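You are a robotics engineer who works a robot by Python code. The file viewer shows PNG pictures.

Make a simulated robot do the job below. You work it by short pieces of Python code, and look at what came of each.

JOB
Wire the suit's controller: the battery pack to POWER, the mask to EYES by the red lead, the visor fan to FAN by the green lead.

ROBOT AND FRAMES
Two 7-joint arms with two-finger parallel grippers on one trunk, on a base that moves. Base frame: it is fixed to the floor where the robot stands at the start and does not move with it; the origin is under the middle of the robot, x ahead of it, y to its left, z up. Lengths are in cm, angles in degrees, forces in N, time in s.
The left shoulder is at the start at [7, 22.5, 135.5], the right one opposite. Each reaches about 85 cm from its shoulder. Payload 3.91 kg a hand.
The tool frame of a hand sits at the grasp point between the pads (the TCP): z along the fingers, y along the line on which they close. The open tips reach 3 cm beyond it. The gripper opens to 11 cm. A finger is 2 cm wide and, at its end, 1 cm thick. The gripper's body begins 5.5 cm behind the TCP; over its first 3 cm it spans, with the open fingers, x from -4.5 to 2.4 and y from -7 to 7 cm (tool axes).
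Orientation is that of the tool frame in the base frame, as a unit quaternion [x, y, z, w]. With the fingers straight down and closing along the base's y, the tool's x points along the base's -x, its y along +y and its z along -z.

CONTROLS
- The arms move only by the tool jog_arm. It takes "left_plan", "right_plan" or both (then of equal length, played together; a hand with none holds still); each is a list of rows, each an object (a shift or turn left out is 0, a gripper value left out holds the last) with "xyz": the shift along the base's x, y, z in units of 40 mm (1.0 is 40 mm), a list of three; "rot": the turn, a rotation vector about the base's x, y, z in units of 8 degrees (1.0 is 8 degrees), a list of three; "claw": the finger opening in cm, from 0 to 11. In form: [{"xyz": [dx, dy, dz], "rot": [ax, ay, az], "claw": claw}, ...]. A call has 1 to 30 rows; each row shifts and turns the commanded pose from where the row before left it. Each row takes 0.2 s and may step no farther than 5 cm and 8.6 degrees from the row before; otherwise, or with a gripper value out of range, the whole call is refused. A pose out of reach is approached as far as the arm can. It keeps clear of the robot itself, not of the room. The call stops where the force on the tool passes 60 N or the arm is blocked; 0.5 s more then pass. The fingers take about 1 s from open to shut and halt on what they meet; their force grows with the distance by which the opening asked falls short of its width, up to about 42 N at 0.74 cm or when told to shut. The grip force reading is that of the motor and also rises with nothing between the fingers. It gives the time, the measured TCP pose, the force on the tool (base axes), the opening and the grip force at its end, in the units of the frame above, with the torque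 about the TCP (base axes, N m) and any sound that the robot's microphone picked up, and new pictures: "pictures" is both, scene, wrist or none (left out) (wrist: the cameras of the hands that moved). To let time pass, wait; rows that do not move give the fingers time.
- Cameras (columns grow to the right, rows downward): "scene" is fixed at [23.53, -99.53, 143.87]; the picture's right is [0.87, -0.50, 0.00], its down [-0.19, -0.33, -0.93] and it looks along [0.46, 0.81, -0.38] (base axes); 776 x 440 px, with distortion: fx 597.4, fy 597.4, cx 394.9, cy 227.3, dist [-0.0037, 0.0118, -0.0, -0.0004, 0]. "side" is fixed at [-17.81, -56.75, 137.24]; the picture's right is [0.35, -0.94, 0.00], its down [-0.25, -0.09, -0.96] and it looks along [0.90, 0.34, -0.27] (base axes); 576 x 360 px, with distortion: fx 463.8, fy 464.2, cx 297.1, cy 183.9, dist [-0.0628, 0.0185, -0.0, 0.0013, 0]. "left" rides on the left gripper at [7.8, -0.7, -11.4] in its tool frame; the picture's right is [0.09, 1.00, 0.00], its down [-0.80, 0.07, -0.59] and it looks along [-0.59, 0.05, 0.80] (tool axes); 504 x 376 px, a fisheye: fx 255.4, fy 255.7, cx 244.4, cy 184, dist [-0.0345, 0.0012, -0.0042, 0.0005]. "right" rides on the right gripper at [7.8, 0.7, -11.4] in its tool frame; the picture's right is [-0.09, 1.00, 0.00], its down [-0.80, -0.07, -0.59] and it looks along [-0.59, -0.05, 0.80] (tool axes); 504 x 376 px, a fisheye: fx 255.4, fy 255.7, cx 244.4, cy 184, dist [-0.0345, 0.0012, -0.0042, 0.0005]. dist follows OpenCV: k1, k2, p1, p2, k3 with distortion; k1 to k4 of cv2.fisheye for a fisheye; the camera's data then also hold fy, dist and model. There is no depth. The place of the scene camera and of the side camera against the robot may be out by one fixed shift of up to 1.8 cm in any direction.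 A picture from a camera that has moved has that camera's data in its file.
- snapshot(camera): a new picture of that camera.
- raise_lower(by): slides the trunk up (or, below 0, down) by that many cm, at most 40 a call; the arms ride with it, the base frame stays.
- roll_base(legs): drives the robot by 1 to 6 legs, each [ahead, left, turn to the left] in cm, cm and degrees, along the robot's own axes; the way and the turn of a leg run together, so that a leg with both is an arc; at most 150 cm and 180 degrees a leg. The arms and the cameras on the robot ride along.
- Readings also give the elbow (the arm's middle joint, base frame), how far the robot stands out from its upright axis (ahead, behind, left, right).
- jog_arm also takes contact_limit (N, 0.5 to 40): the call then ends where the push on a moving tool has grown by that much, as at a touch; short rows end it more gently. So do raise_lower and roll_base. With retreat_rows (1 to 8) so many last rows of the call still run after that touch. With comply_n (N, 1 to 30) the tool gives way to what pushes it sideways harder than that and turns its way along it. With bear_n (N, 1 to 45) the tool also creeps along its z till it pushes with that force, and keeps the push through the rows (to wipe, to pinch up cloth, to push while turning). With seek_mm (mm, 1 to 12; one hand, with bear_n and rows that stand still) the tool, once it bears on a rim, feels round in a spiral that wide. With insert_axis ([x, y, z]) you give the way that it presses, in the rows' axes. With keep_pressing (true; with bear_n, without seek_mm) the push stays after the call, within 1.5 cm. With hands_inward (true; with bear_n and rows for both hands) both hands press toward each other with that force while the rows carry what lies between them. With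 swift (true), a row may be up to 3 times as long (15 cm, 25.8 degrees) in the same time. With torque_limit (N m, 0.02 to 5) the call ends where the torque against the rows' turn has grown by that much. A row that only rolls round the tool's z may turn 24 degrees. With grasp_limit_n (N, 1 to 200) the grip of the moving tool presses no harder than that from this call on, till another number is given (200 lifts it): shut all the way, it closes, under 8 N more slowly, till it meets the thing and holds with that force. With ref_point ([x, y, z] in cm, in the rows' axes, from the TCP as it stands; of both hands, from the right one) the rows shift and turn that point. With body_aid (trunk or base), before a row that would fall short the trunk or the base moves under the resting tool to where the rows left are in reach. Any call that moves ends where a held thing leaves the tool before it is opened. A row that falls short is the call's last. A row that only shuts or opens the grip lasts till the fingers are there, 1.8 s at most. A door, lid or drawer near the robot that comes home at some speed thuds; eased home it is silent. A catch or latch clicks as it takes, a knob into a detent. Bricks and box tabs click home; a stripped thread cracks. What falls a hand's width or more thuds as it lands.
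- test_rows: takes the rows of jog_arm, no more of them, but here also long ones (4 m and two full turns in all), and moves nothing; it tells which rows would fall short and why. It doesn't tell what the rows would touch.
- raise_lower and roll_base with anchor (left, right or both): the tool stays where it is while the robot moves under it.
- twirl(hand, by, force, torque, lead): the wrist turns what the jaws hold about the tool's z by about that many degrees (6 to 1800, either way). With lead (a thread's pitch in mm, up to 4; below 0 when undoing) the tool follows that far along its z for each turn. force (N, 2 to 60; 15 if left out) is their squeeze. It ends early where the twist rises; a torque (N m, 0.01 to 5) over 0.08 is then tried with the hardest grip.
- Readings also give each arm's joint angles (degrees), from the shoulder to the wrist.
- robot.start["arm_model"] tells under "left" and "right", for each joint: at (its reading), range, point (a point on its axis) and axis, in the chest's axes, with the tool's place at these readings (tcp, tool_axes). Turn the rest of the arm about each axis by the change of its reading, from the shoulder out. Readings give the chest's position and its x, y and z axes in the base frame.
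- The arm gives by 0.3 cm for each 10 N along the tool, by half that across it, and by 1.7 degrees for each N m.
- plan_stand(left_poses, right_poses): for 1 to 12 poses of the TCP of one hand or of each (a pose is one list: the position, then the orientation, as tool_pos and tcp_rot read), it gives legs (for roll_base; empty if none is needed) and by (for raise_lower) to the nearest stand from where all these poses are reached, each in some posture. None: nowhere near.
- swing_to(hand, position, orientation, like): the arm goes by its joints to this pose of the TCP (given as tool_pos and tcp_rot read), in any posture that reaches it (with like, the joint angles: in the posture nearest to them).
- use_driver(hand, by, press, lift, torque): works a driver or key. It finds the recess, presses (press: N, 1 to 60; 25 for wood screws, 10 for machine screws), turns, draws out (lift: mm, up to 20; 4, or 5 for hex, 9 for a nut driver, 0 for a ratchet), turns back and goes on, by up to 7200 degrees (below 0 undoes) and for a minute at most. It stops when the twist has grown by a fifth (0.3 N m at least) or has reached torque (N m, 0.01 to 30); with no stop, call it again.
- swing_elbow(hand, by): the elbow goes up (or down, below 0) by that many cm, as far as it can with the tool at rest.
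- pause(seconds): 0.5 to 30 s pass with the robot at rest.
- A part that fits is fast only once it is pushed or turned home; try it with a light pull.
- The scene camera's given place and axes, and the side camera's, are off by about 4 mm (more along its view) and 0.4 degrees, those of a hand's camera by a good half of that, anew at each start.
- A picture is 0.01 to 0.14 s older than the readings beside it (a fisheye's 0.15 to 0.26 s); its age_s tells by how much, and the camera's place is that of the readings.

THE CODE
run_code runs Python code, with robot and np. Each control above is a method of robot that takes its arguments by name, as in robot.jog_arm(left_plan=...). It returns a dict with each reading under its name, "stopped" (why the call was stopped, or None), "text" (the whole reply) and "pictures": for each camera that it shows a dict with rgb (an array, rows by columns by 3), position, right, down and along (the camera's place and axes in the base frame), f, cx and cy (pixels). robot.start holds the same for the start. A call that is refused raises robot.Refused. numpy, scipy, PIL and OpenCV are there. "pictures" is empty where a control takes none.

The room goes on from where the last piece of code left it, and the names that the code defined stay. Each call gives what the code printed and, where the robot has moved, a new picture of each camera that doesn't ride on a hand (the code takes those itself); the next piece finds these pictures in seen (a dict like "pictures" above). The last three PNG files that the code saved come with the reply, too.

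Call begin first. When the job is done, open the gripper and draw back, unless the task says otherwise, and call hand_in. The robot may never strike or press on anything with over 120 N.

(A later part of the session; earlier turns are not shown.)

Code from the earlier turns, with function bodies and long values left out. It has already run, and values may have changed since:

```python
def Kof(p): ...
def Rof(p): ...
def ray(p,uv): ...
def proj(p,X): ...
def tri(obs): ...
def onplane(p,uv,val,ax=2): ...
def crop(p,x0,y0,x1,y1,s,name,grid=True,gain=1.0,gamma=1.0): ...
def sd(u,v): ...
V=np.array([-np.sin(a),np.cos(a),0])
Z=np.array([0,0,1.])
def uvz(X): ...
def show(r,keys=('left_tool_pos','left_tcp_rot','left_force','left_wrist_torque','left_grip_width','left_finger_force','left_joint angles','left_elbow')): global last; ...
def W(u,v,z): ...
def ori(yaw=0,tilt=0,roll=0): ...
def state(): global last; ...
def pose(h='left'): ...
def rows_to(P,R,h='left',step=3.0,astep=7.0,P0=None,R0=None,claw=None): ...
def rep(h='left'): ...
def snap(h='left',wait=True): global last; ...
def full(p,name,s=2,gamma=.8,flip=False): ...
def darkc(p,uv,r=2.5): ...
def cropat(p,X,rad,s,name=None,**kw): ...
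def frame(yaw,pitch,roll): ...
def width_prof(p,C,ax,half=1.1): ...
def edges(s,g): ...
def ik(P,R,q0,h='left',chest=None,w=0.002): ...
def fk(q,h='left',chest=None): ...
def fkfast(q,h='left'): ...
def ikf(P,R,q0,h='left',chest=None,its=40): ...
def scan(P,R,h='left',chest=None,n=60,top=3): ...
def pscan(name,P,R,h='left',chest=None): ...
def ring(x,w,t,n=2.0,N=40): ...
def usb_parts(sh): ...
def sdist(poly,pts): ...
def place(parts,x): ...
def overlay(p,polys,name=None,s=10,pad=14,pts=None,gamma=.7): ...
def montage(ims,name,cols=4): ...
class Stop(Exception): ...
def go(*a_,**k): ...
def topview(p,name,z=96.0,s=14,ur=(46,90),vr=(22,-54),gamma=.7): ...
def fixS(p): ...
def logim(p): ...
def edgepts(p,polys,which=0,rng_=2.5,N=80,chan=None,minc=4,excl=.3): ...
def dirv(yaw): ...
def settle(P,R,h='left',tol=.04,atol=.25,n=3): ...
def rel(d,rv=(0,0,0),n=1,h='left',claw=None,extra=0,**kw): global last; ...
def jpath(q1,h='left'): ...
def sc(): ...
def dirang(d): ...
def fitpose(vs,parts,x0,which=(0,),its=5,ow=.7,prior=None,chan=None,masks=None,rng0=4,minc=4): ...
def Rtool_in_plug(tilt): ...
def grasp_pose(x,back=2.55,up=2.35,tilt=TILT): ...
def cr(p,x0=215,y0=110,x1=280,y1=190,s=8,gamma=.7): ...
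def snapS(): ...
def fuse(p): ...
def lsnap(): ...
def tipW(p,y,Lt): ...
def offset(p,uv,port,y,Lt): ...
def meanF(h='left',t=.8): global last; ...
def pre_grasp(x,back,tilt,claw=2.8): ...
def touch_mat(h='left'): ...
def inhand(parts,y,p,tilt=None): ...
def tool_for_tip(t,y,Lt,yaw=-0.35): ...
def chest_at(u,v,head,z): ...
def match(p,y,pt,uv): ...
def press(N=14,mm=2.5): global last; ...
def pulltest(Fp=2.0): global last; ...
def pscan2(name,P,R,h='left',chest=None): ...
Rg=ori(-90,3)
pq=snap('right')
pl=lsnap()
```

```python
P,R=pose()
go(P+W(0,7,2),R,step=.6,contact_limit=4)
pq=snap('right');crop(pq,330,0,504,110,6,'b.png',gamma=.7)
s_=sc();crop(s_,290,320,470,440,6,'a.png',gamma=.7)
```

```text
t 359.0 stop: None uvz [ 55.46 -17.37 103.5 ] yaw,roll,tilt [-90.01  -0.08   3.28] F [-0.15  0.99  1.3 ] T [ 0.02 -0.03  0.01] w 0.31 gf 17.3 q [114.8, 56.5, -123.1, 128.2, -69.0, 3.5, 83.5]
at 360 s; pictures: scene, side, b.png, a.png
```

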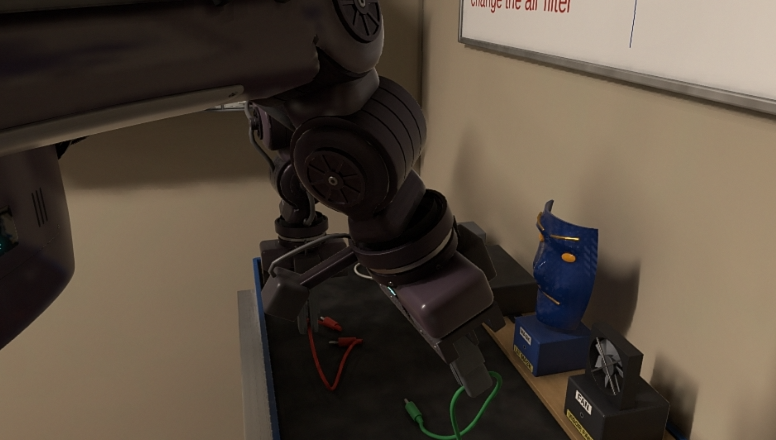

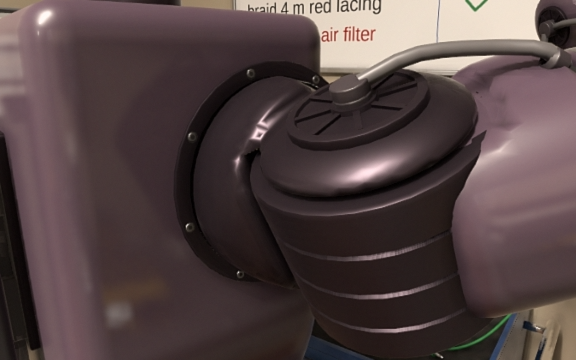

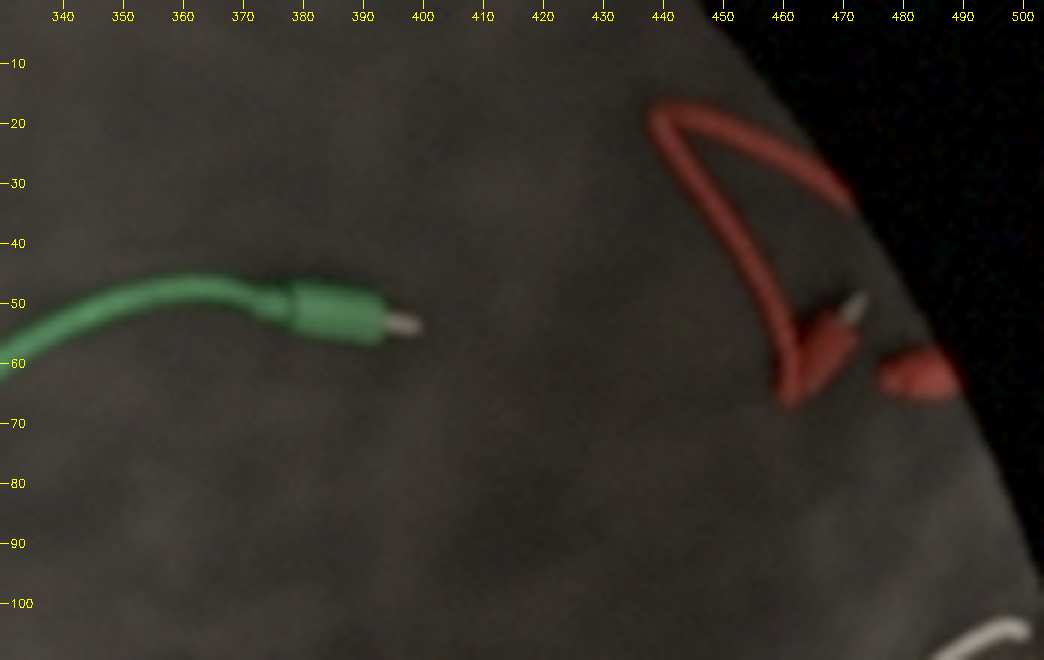

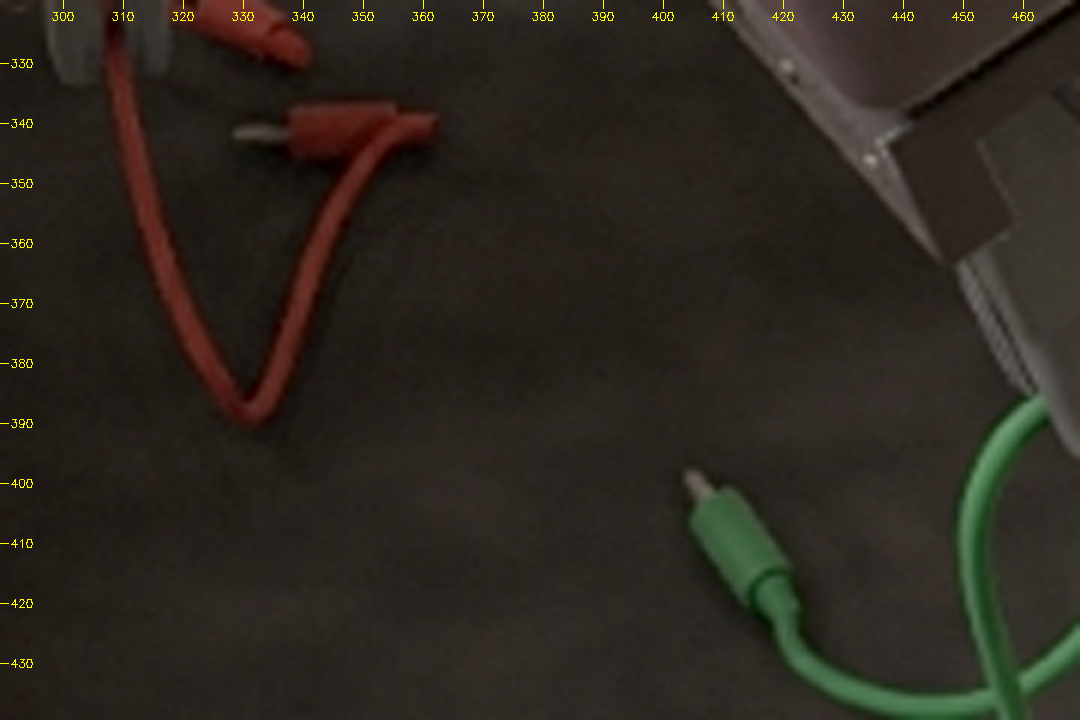

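```python
full(pq,'a.png')
sd_=robot.snapshot(camera='side')['pictures']['side']
pl=lsnap();full(pl,'b.png')
```

```text
at 361 s; pictures: scene, side, a.png, b.png
```

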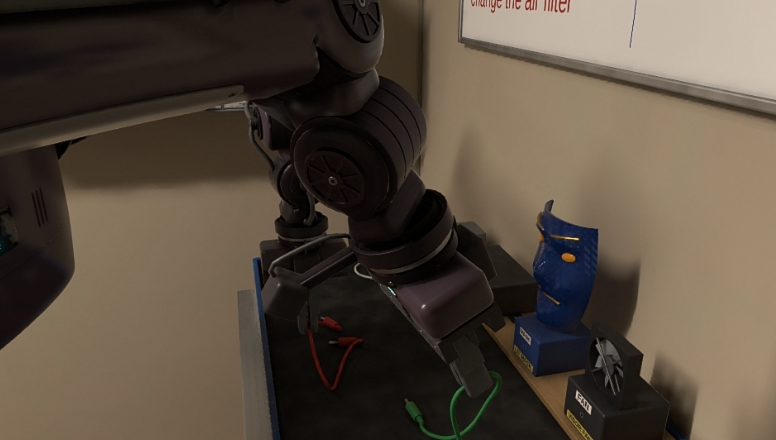

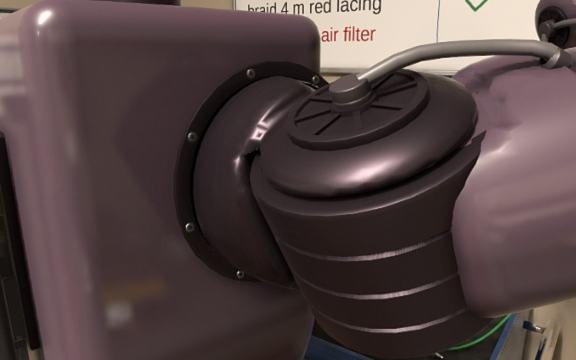

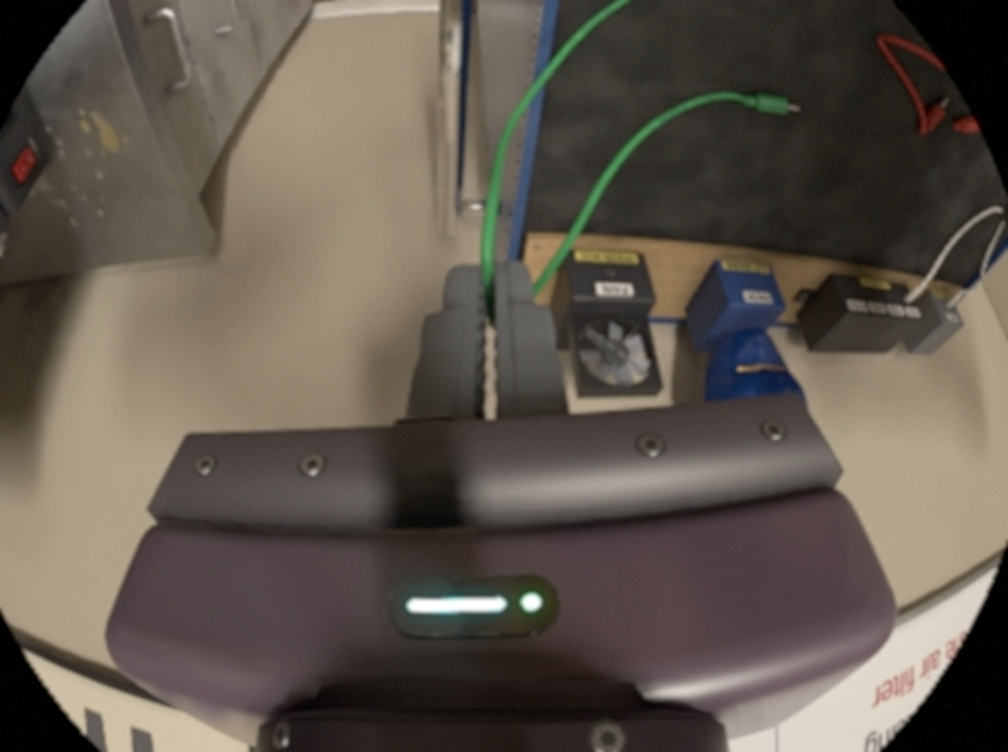

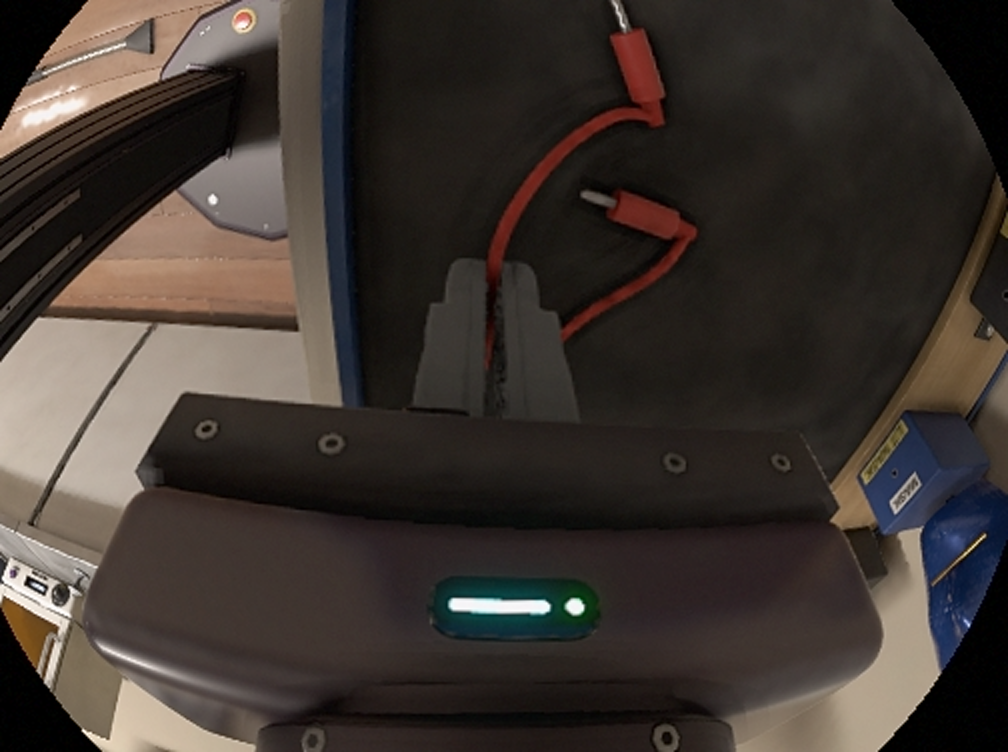

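```python
go(W(62,-10,112),ori(-90,15),step=1.0)
go(W(62,-48,128),ori(8,35),h='right',step=1.0)
go(W(69,-42,134),ori(8,42),h='right',step=.8)
robot.pause(seconds=2)
pl=lsnap();full(pl,'b.png')
```

```text
t 364.3 stop: None uvz [ 61.96  -9.91 112.04] yaw,roll,tilt [-90.03   0.05  14.74] F [ 0.17  0.15 -0.6 ] T [-0.01 -0.01 -0.02] w 0.31 gf 16.8 q [125.6, 76.4, -118.3, 118.1, -79.2, 18.1, 57.7] 
t 367.4 stop: None uvz [ 62.01 -48.18 127.9 ] yaw,roll,tilt [ 7.91 -0.02 35.24] F [-0.1  -0.44 -0.3 ] T [-0.    0.05 -0.01] w 0.3 gf 19.1 q [125.1, 38.8, -95.7, 113.3, -72.7, 2.9, 145.7] 
t 371.3 stop: None uvz [ 68.9  -41.95 133.93] yaw,roll,tilt [ 7.96  0.1  41.87] F [-1.05  0.87 -0.1 ] T [-0.03  0.    0.04] w 0.3 gf 18.6 q [127.4, 23.7, -95.2, 95.6, -69.6, 2.1, 144.3]
at 374 s; pictures: scene, side, b.png
```

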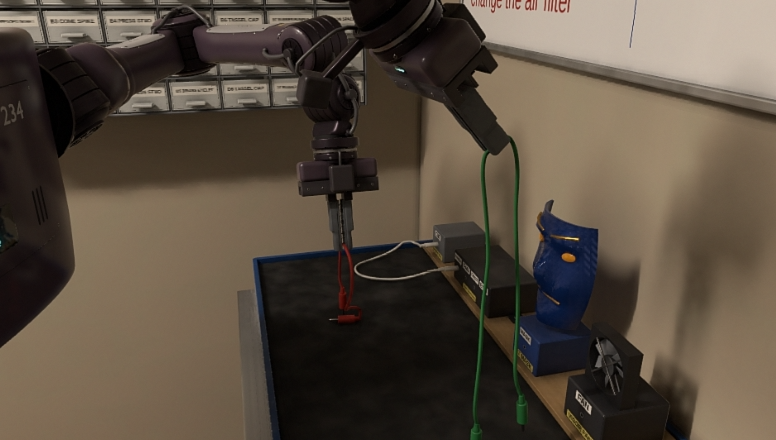

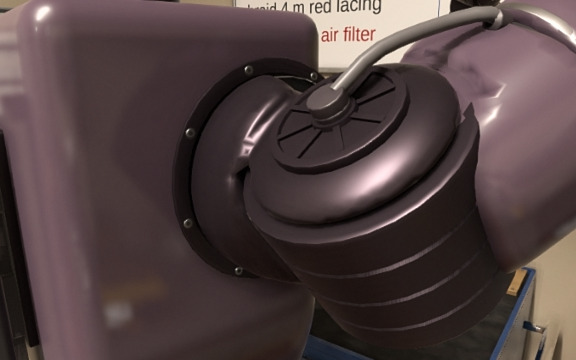

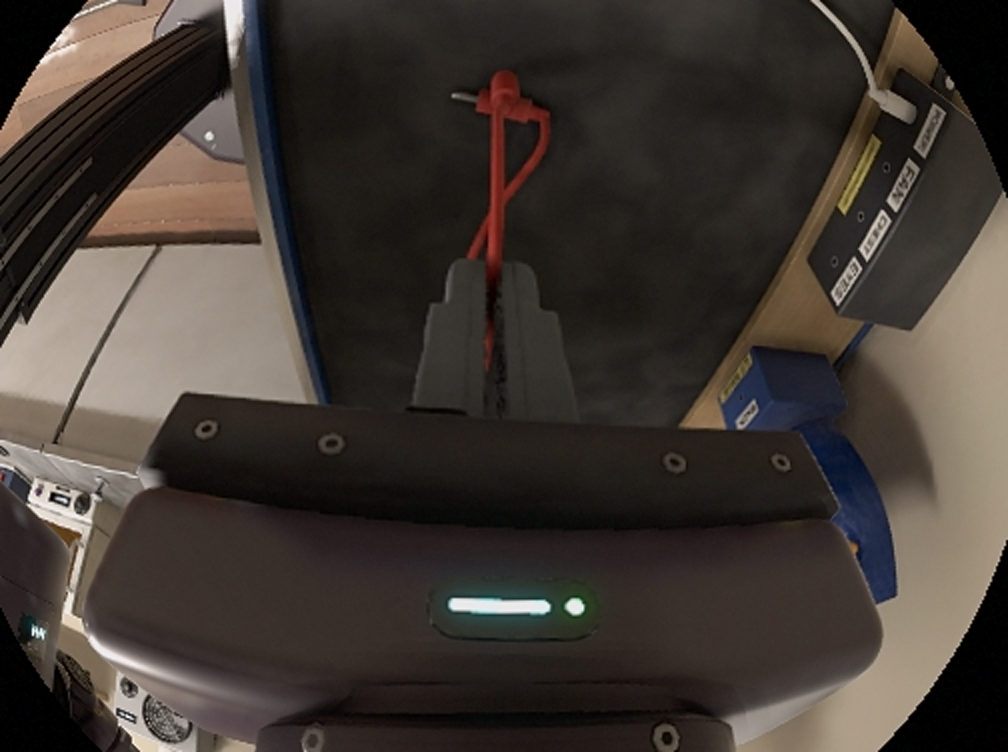

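```python
go(W(68,-43,135),ori(80,30),h='right',step=1,astep=4)
go(W(73,-43,134),ori(80,35),h='right',step=.6)
robot.pause(seconds=2)
s_=sc();crop(s_,400,280,640,440,4,'a.png',gamma=.7)
```

```text
t 380.4 stop: None uvz [ 67.95 -43.07 135.04] yaw,roll,tilt [80.19 -0.39 30.01] F [0.51 0.44 0.  ] T [-0.02 -0.03 -0.01] w 0.3 gf 18.9 q [131.1, 14.9, -112.2, 64.8, -67.4, 60.4, 59.3] 
t 382.7 stop: None uvz [ 73.13 -43.04 134.1 ] yaw,roll,tilt [80.    0.06 35.1 ] F [-0.56  0.17 -0.4 ] T [ 0.01  0.02 -0.01] w 0.3 gf 19.5 q [125.7, 7.3, -117.4, 49.2, -61.9, 67.8, 56.7]
at 385 s; pictures: scene, side, a.png
```

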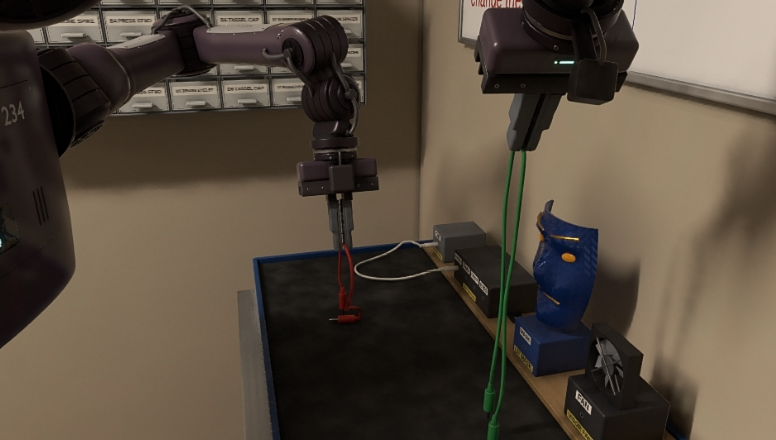

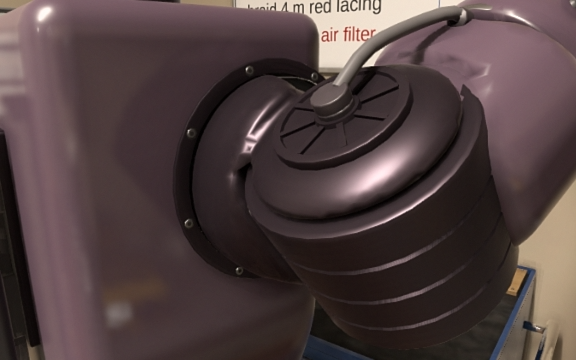

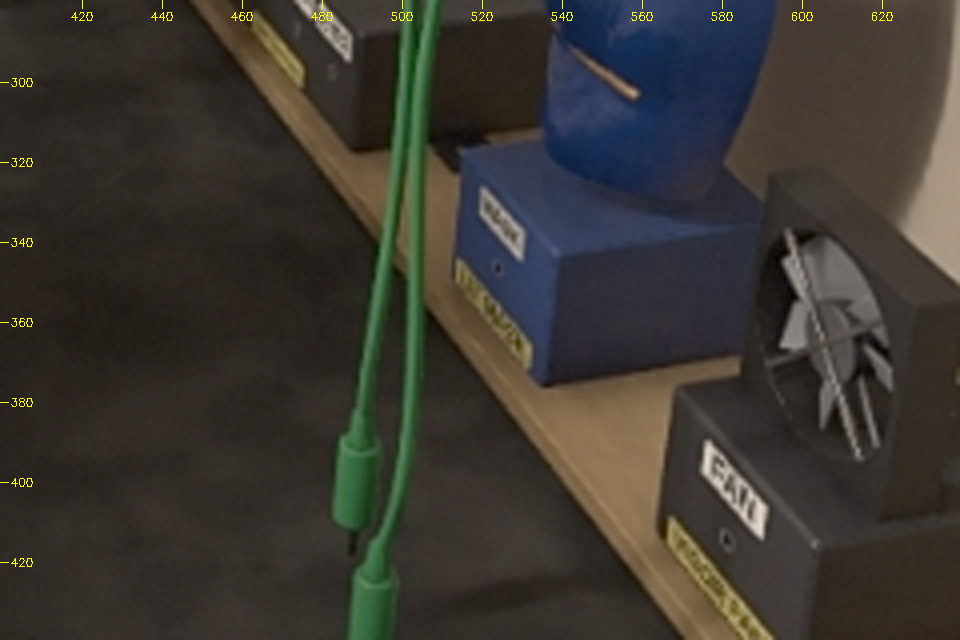

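```python
go(W(72.5,-43,131),ori(80,33),h='right',step=.6)
go(W(64,-43,125),ori(80,28),h='right',step=.8)
s_=sc();crop(s_,380,280,620,440,4,'a.png',gamma=.7)
go(W(55,-42,113),ori(70,15),h='right',step=.8)
pq=snap('right');full(pq,'b.png')
```

```text
t 386.3 stop: None uvz [ 72.36 -43.01 130.99] yaw,roll,tilt [80.12 -0.   32.94] F [ 0.41 -0.41  0.1 ] T [ 0.01 -0.03 -0.01] w 0.3 gf 19.5 q [123.6, 10.4, -114.1, 55.4, -62.7, 60.7, 57.1] 
t 389.4 stop: None uvz [ 64.13 -42.86 124.88] yaw,roll,tilt [79.71  0.23 27.92] F [-0.82 -0.    0.1 ] T [0.01 0.01 0.01] w 0.3 gf 18.9 q [121.7, 27.1, -105.8, 87.0, -62.0, 42.6, 68.2] 
t 394.6 stop: None uvz [ 55.07 -42.14 113.03] yaw,roll,tilt [70.19 -0.26 14.95] F [0.19 0.05 0.7 ] T [-0.04 -0.01  0.  ] w 0.3 gf 18.6 q [115.2, 31.4, -106.7, 112.6, -63.0, 18.8, 89.7]
at 395 s; pictures: scene, side, a.png, b.png
```

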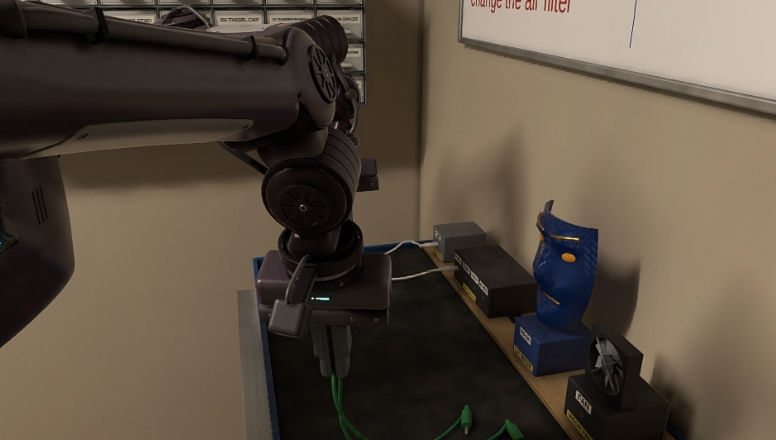

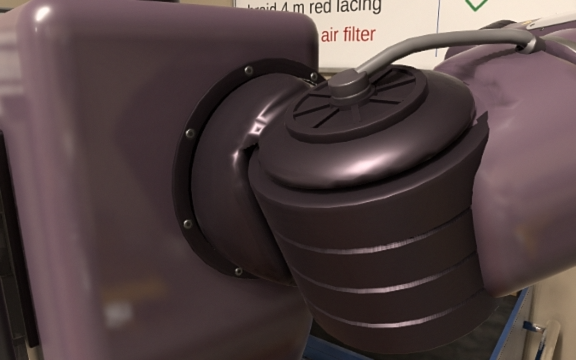

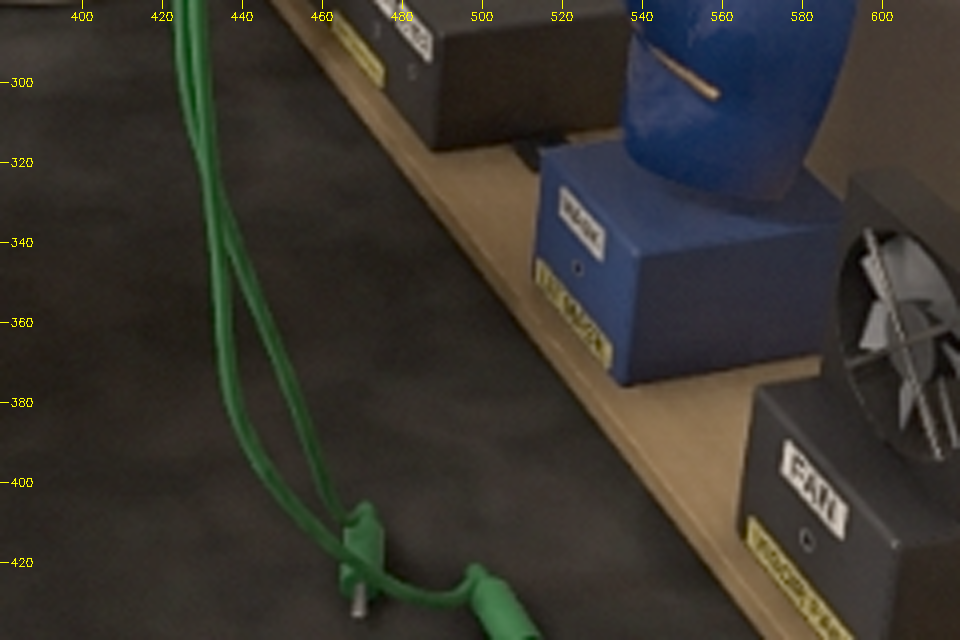

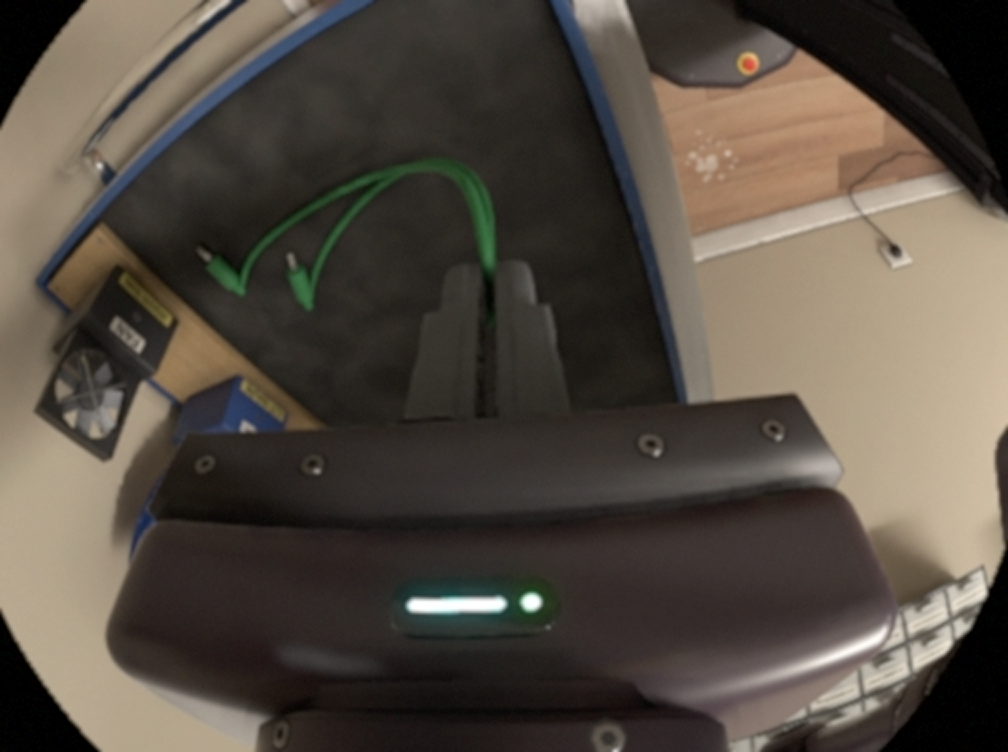

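```python
go(W(44.5,-43,109),ori(70,10),h='right',step=.7)
s_=sc();crop(s_,330,300,570,440,4,'a.png',gamma=.7)
pq=snap('right');full(pq,'b.png')
```

```text
t 398.9 stop: None uvz [ 44.59 -43.09 108.93] yaw,roll,tilt [70.22  0.12  9.81] F [-1.19 -0.61 -0.2 ] T [-0.03 -0.01  0.  ] w 0.3 gf 19.1 q [115.1, 36.8, -108.8, 133.1, -64.0, 10.3, 101.5]
at 400 s; pictures: scene, side, a.png, b.png
```

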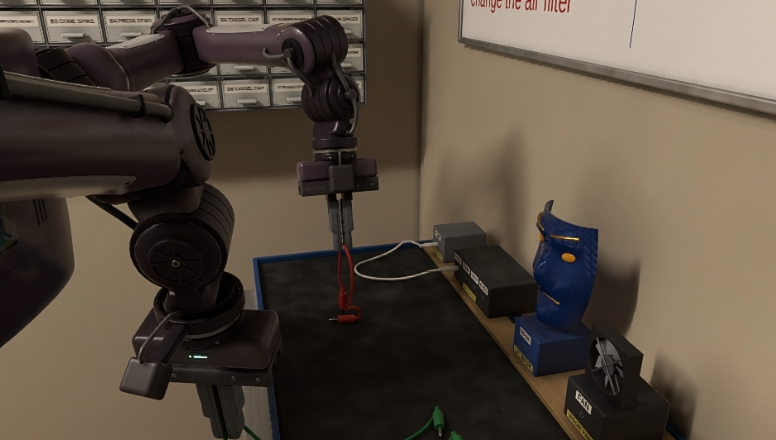

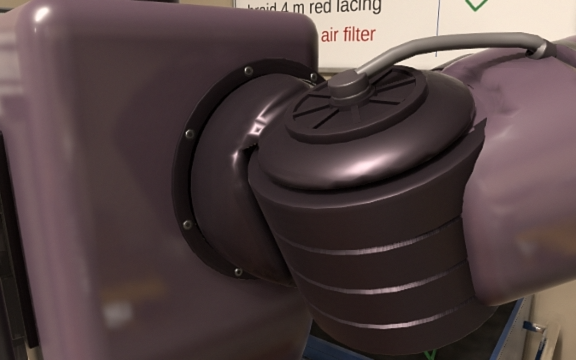

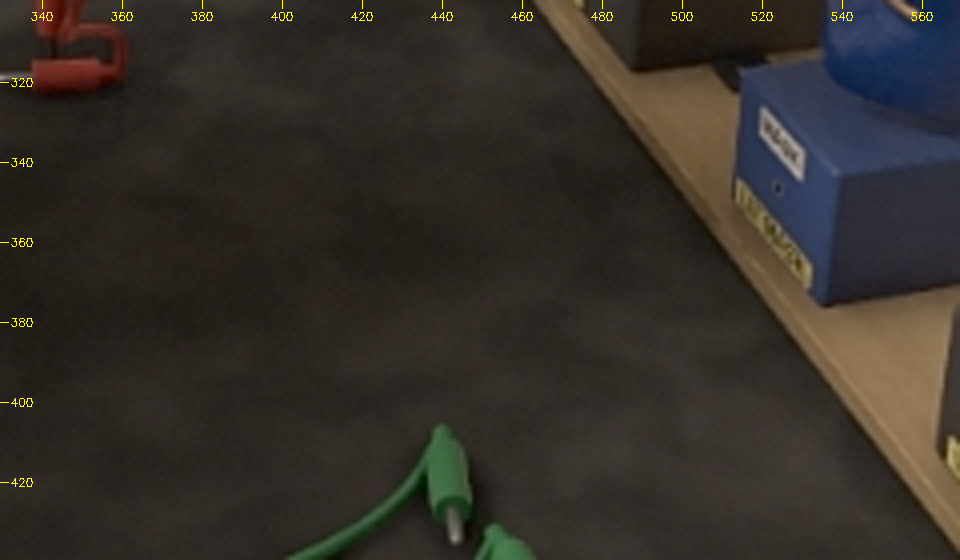

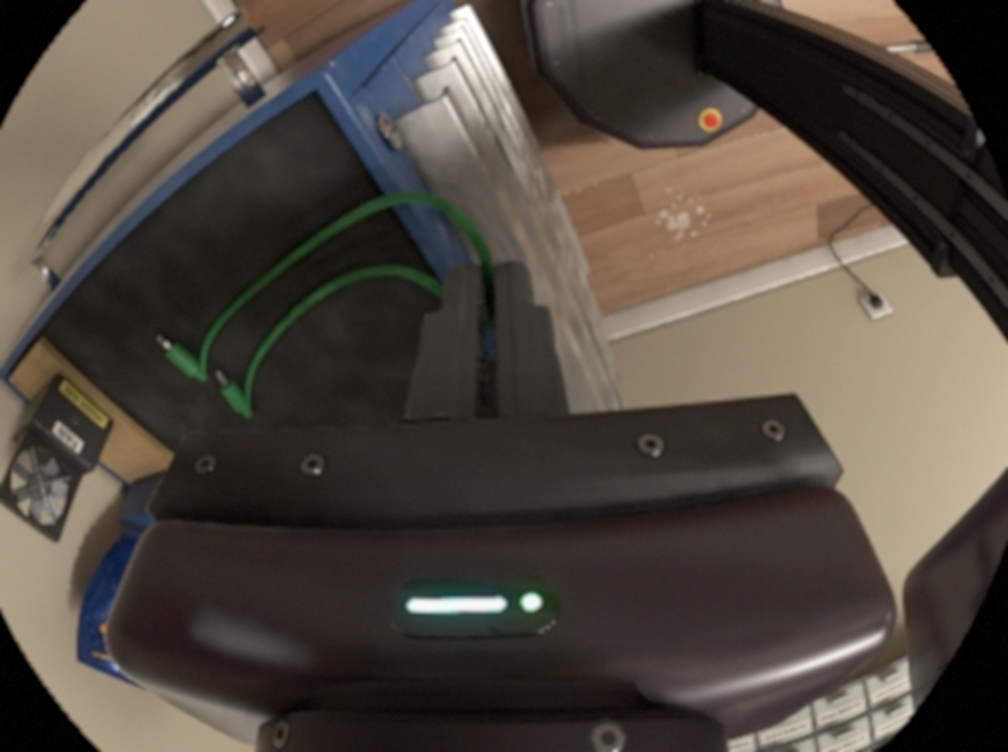

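```python
go(W(68,-18,128),ori(-90,35,-15),step=1.2)
go(W(73,-30,133),ori(-90,40,-15),step=.8)
robot.pause(seconds=2)
s_=sc();crop(s_,380,100,620,440,3,'a.png',gamma=.7)
```

```text
t 404.1 stop: None uvz [ 68.   -18.02 127.92] yaw,roll,tilt [-90.3  -15.05  35.29] F [ 0.05 -0.19  0.6 ] T [-0.01  0.01  0.04] w 0.31 gf 16.7 q [136.8, 54.9, -123.3, 90.1, -73.2, 58.4, 62.5] 
t 408.4 stop: None uvz [ 72.94 -29.95 132.95] yaw,roll,tilt [-89.55 -15.26  40.04] F [ 0.53  0.75 -0.4 ] T [ 0.   -0.01  0.02] w 0.31 gf 16.7 q [126.9, 37.0, -111.9, 72.2, -65.4, 61.1, 74.4]
at 410 s; pictures: scene, side, a.png
```

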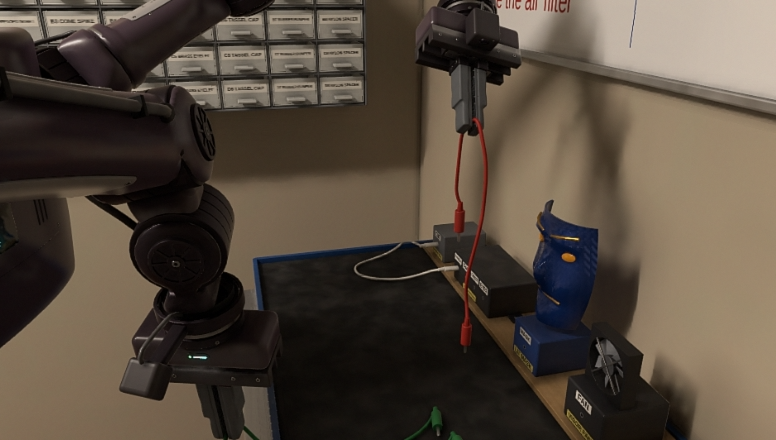

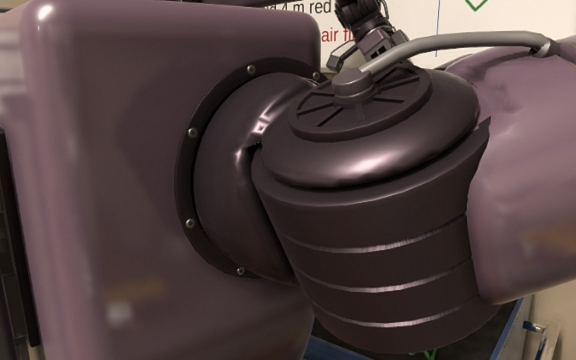

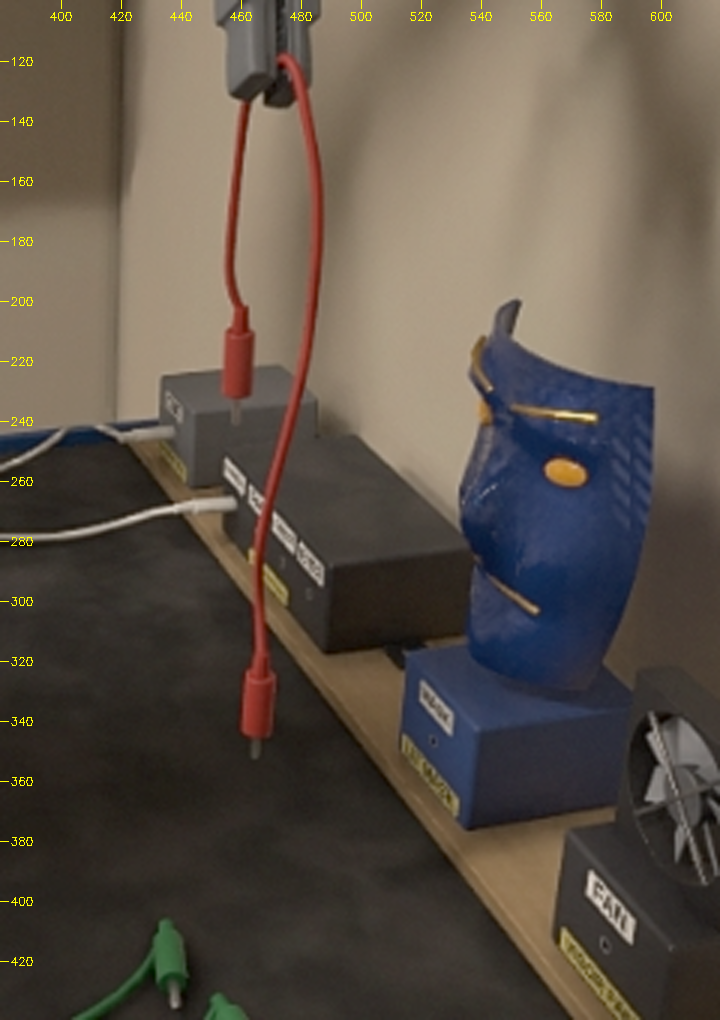

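```python
def on_v(p,uv,v):
    o,d=ray(p,uv);return o+d*(v-o@V)/(d@V)
for v in (-31,-32.5): print(uvz(on_v(s_,(464.5,352),v)),uvz(on_v(s_,(458,240),v+4)))
tz=on_v(s_,(464.5,352),-32)[2];dz=tz-95.8
go(W(73,-30,133-dz-.1),ori(-90,40,-15),step=.5)
go(W(72,-23,133-dz-1.2),ori(-90,38,-15),step=.6)
go(W(71,-17,133-dz-7),ori(-90,32,-12),step=.7)
s_=sc();crop(s_,340,100,620,440,3,'a.png',gamma=.7)
```

```text
[ 73.35 -31.   101.55] [ 73.4  -27.   115.54]
[ 72.71 -32.5  102.64] [ 72.8  -28.5  116.23]
t 413.7 stop: None uvz [ 72.94 -29.9  126.36] yaw,roll,tilt [-89.85 -14.99  39.86] F [0.19 0.05 0.3 ] T [ 0.01  0.01 -0.02] w 0.31 gf 17.1 q [120.4, 41.5, -111.1, 79.0, -58.8, 54.2, 76.3] 
t 416.5 stop: None uvz [ 71.96 -22.98 125.45] yaw,roll,tilt [-90.38 -14.53  37.87] F [ 0.58 -0.26  0.4 ] T [-0.03  0.04 -0.01] w 0.31 gf 17.4 q [125.1, 48.8, -116.7, 82.7, -65.1, 55.9, 66.6] 
t 419.7 stop: None uvz [ 70.97 -16.97 119.34] yaw,roll,tilt [-90.02 -11.96  32.17] F [-0.05 -0.22 -0.5 ] T [-0.02 -0.06 -0.02] w 0.31 gf 16.9 q [127.6, 54.9, -125.3, 88.5, -66.2, 50.1, 58.9]
at 420 s; pictures: scene, side, a.png
```

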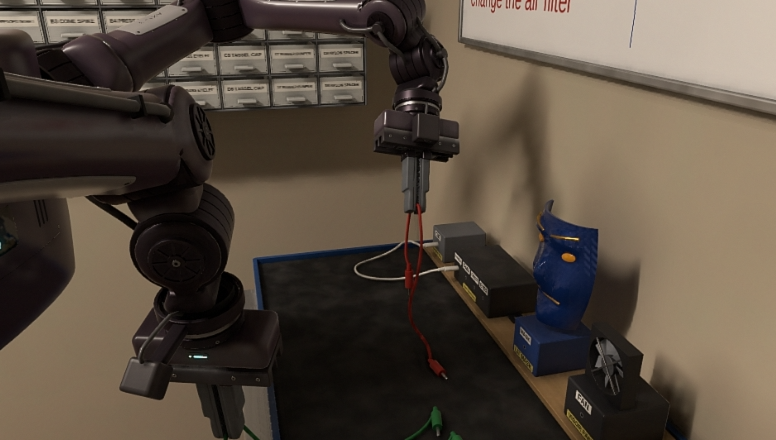

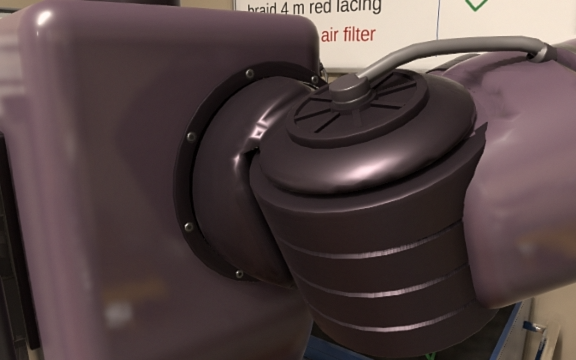

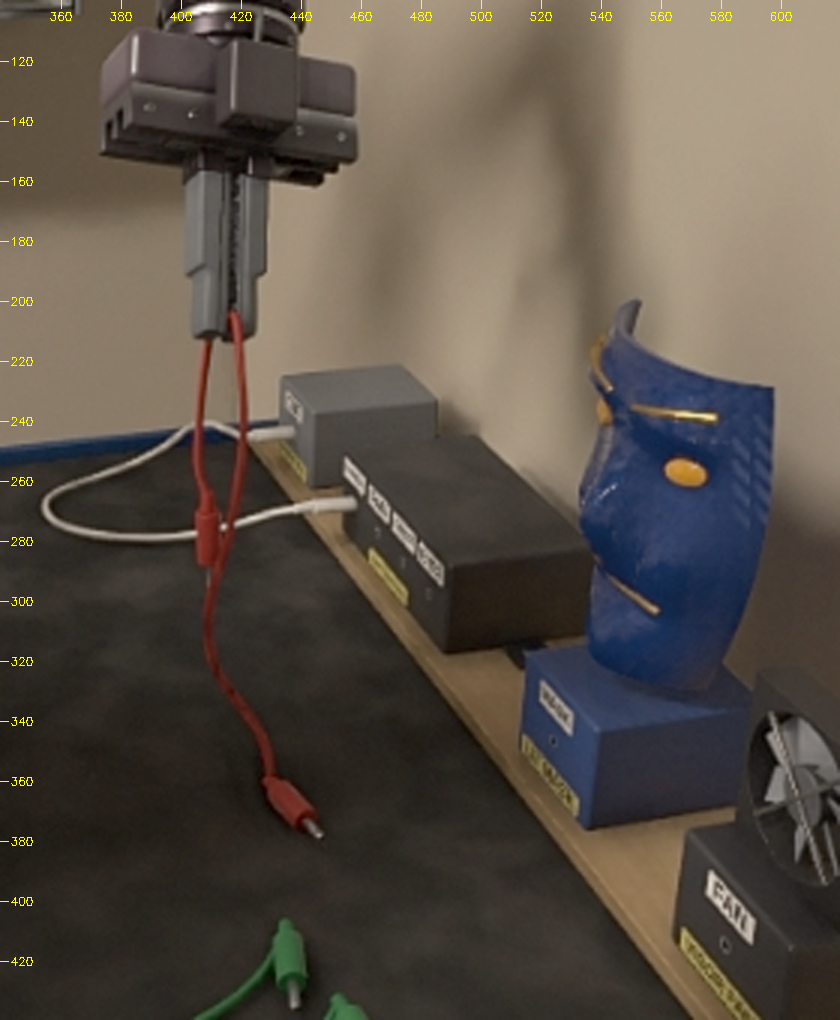

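```python
go(W(72,-11,116),ori(-150,15,-5),step=.8,astep=4)
robot.pause(seconds=1.5)
s_=sc();crop(s_,340,180,520,400,4,'a.png',gamma=.7)
```

```text
t 426.8 stop: None uvz [ 72.02 -10.93 115.99] yaw,roll,tilt [-149.66   -5.15   14.96] F [-0.19 -0.46 -0.6 ] T [-0.01  0.01 -0.01] w 0.31 gf 16.6 q [130.9, 31.5, -147.5, 77.1, -77.1, 53.8, -15.8]
at 428 s; pictures: scene, side, a.png
```

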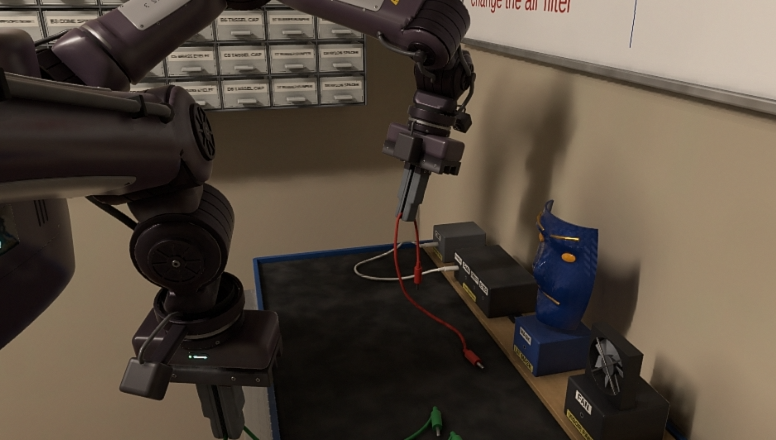

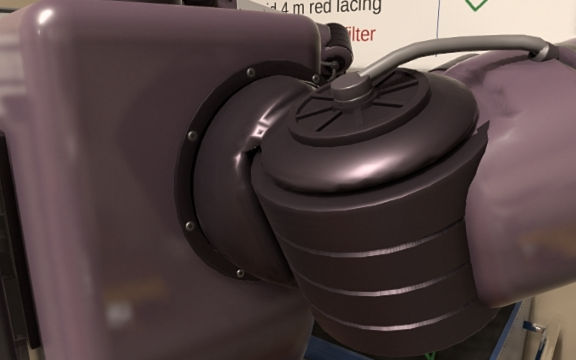

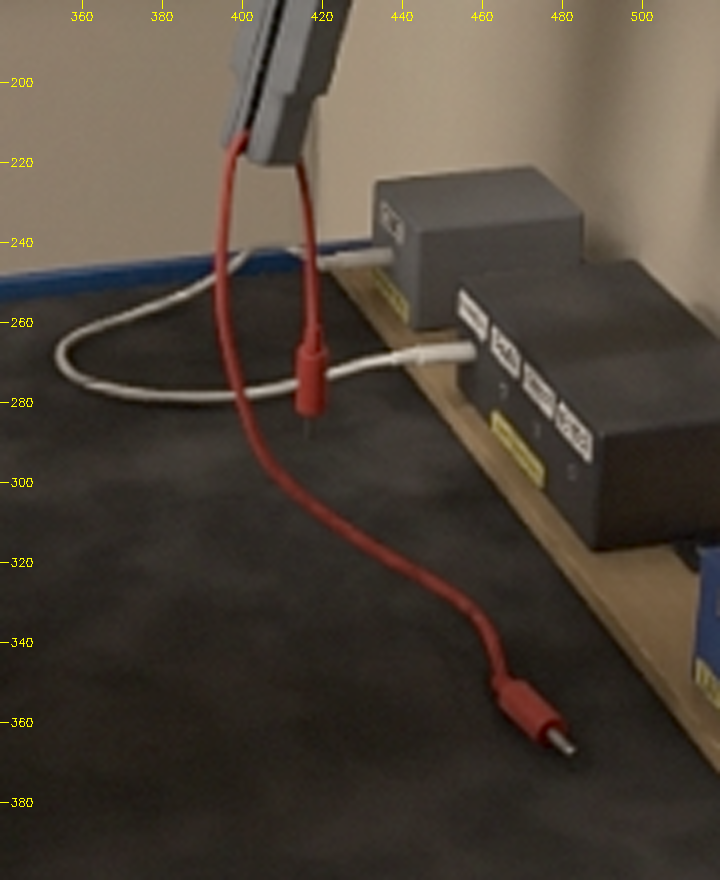

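```python
X=on_v(s_,(416.5,288),-10.2);print(uvz(X));dz=X[2]-95.8
go(W(72,-11,116-dz-.1),ori(-150,15,-5),step=.5)
go(W(67,-11,116-dz-1.2),ori(-152,13,-3),step=.5)
go(W(61,-11,104),ori(-155,8,0),step=.6)
go(W(58.5,-11,99.5),ori(-155,3,0),step=.6)
rel([0,0,0],claw=2.0,extra=1)
rel(Z*6,n=4)
go(W(64,-16,110),ori(-70,20),claw=8,astep=8)
pl=lsnap();full(pl,'b.png')
topview(sc(),'a.png',z=96.2)
```

```text
[ 73.4  -10.2  100.19]
t 433.9 stop: None uvz [ 72.01 -10.92 111.56] yaw,roll,tilt [-150.1    -4.96   14.88] F [ 1.04 -0.04  0.  ] T [ 0.02 -0.01  0.  ] w 0.31 gf 16.4 q [125.8, 34.2, -145.2, 78.7, -72.4, 48.3, -12.2] 
t 436.5 stop: None uvz [ 67.07 -10.92 110.54] yaw,roll,tilt [-151.91   -2.75   13.09] F [-0.22  0.46 -0.2 ] T [ 0.04 -0.02 -0.01] w 0.31 gf 17.9 q [130.7, 44.9, -141.9, 96.0, -70.8, 37.8, -5.3] 
t 440.0 stop: None uvz [ 61.   -11.15 103.68] yaw,roll,tilt [-154.89   -0.06    7.94] F [ 0.31  0.39 -0.1 ] T [-0.02 -0.01 -0.04] w 0.31 gf 16.8 q [120.4, 59.5, -131.8, 113.0, -70.5, 15.7, -0.4] 
t 442.1 stop: None uvz [ 58.53 -11.05  99.69] yaw,roll,tilt [-155.03   -0.31    3.31] F [-0.19 -0.46 -0.5 ] T [-0.01 -0.    0.  ] w 0.31 gf 17.2 q [112.4, 62.5, -129.0, 119.0, -68.6, 3.0, 3.0] 
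t 443.1 stop: None uvz [ 58.55 -11.06  99.74] yaw,roll,tilt [-155.02    0.08    2.89] F [-0.05  0.61  0.1 ] T [ 0.01  0.02 -0.01] w 2.02 gf 0.1 q [112.5, 62.8, -129.0, 119.4, -68.5, 2.6, 3.1] 
t 444.3 stop: None uvz [ 58.48 -11.08 105.68] yaw,roll,tilt [-155.02    0.08    2.89] F [-0.97 -0.25  0.9 ] T [ 0.05 -0.01  0.01] w 2.02 gf 0.2 q [119.6, 65.2, -124.0, 122.5, -77.5, 9.2, 4.4] 
t 447.0 stop: None uvz [ 64.17 -15.97 110.02] yaw,roll,tilt [-70.12  -0.57  19.95] F [ 1.01  0.88 -0.2 ] T [0.01 0.01 0.  ] w 7.96 gf 0.0 q [117.0, 70.9, -114.7, 119.1, -66.6, 10.6, 85.0]
at 447 s; pictures: scene, side, b.png, a.png
```

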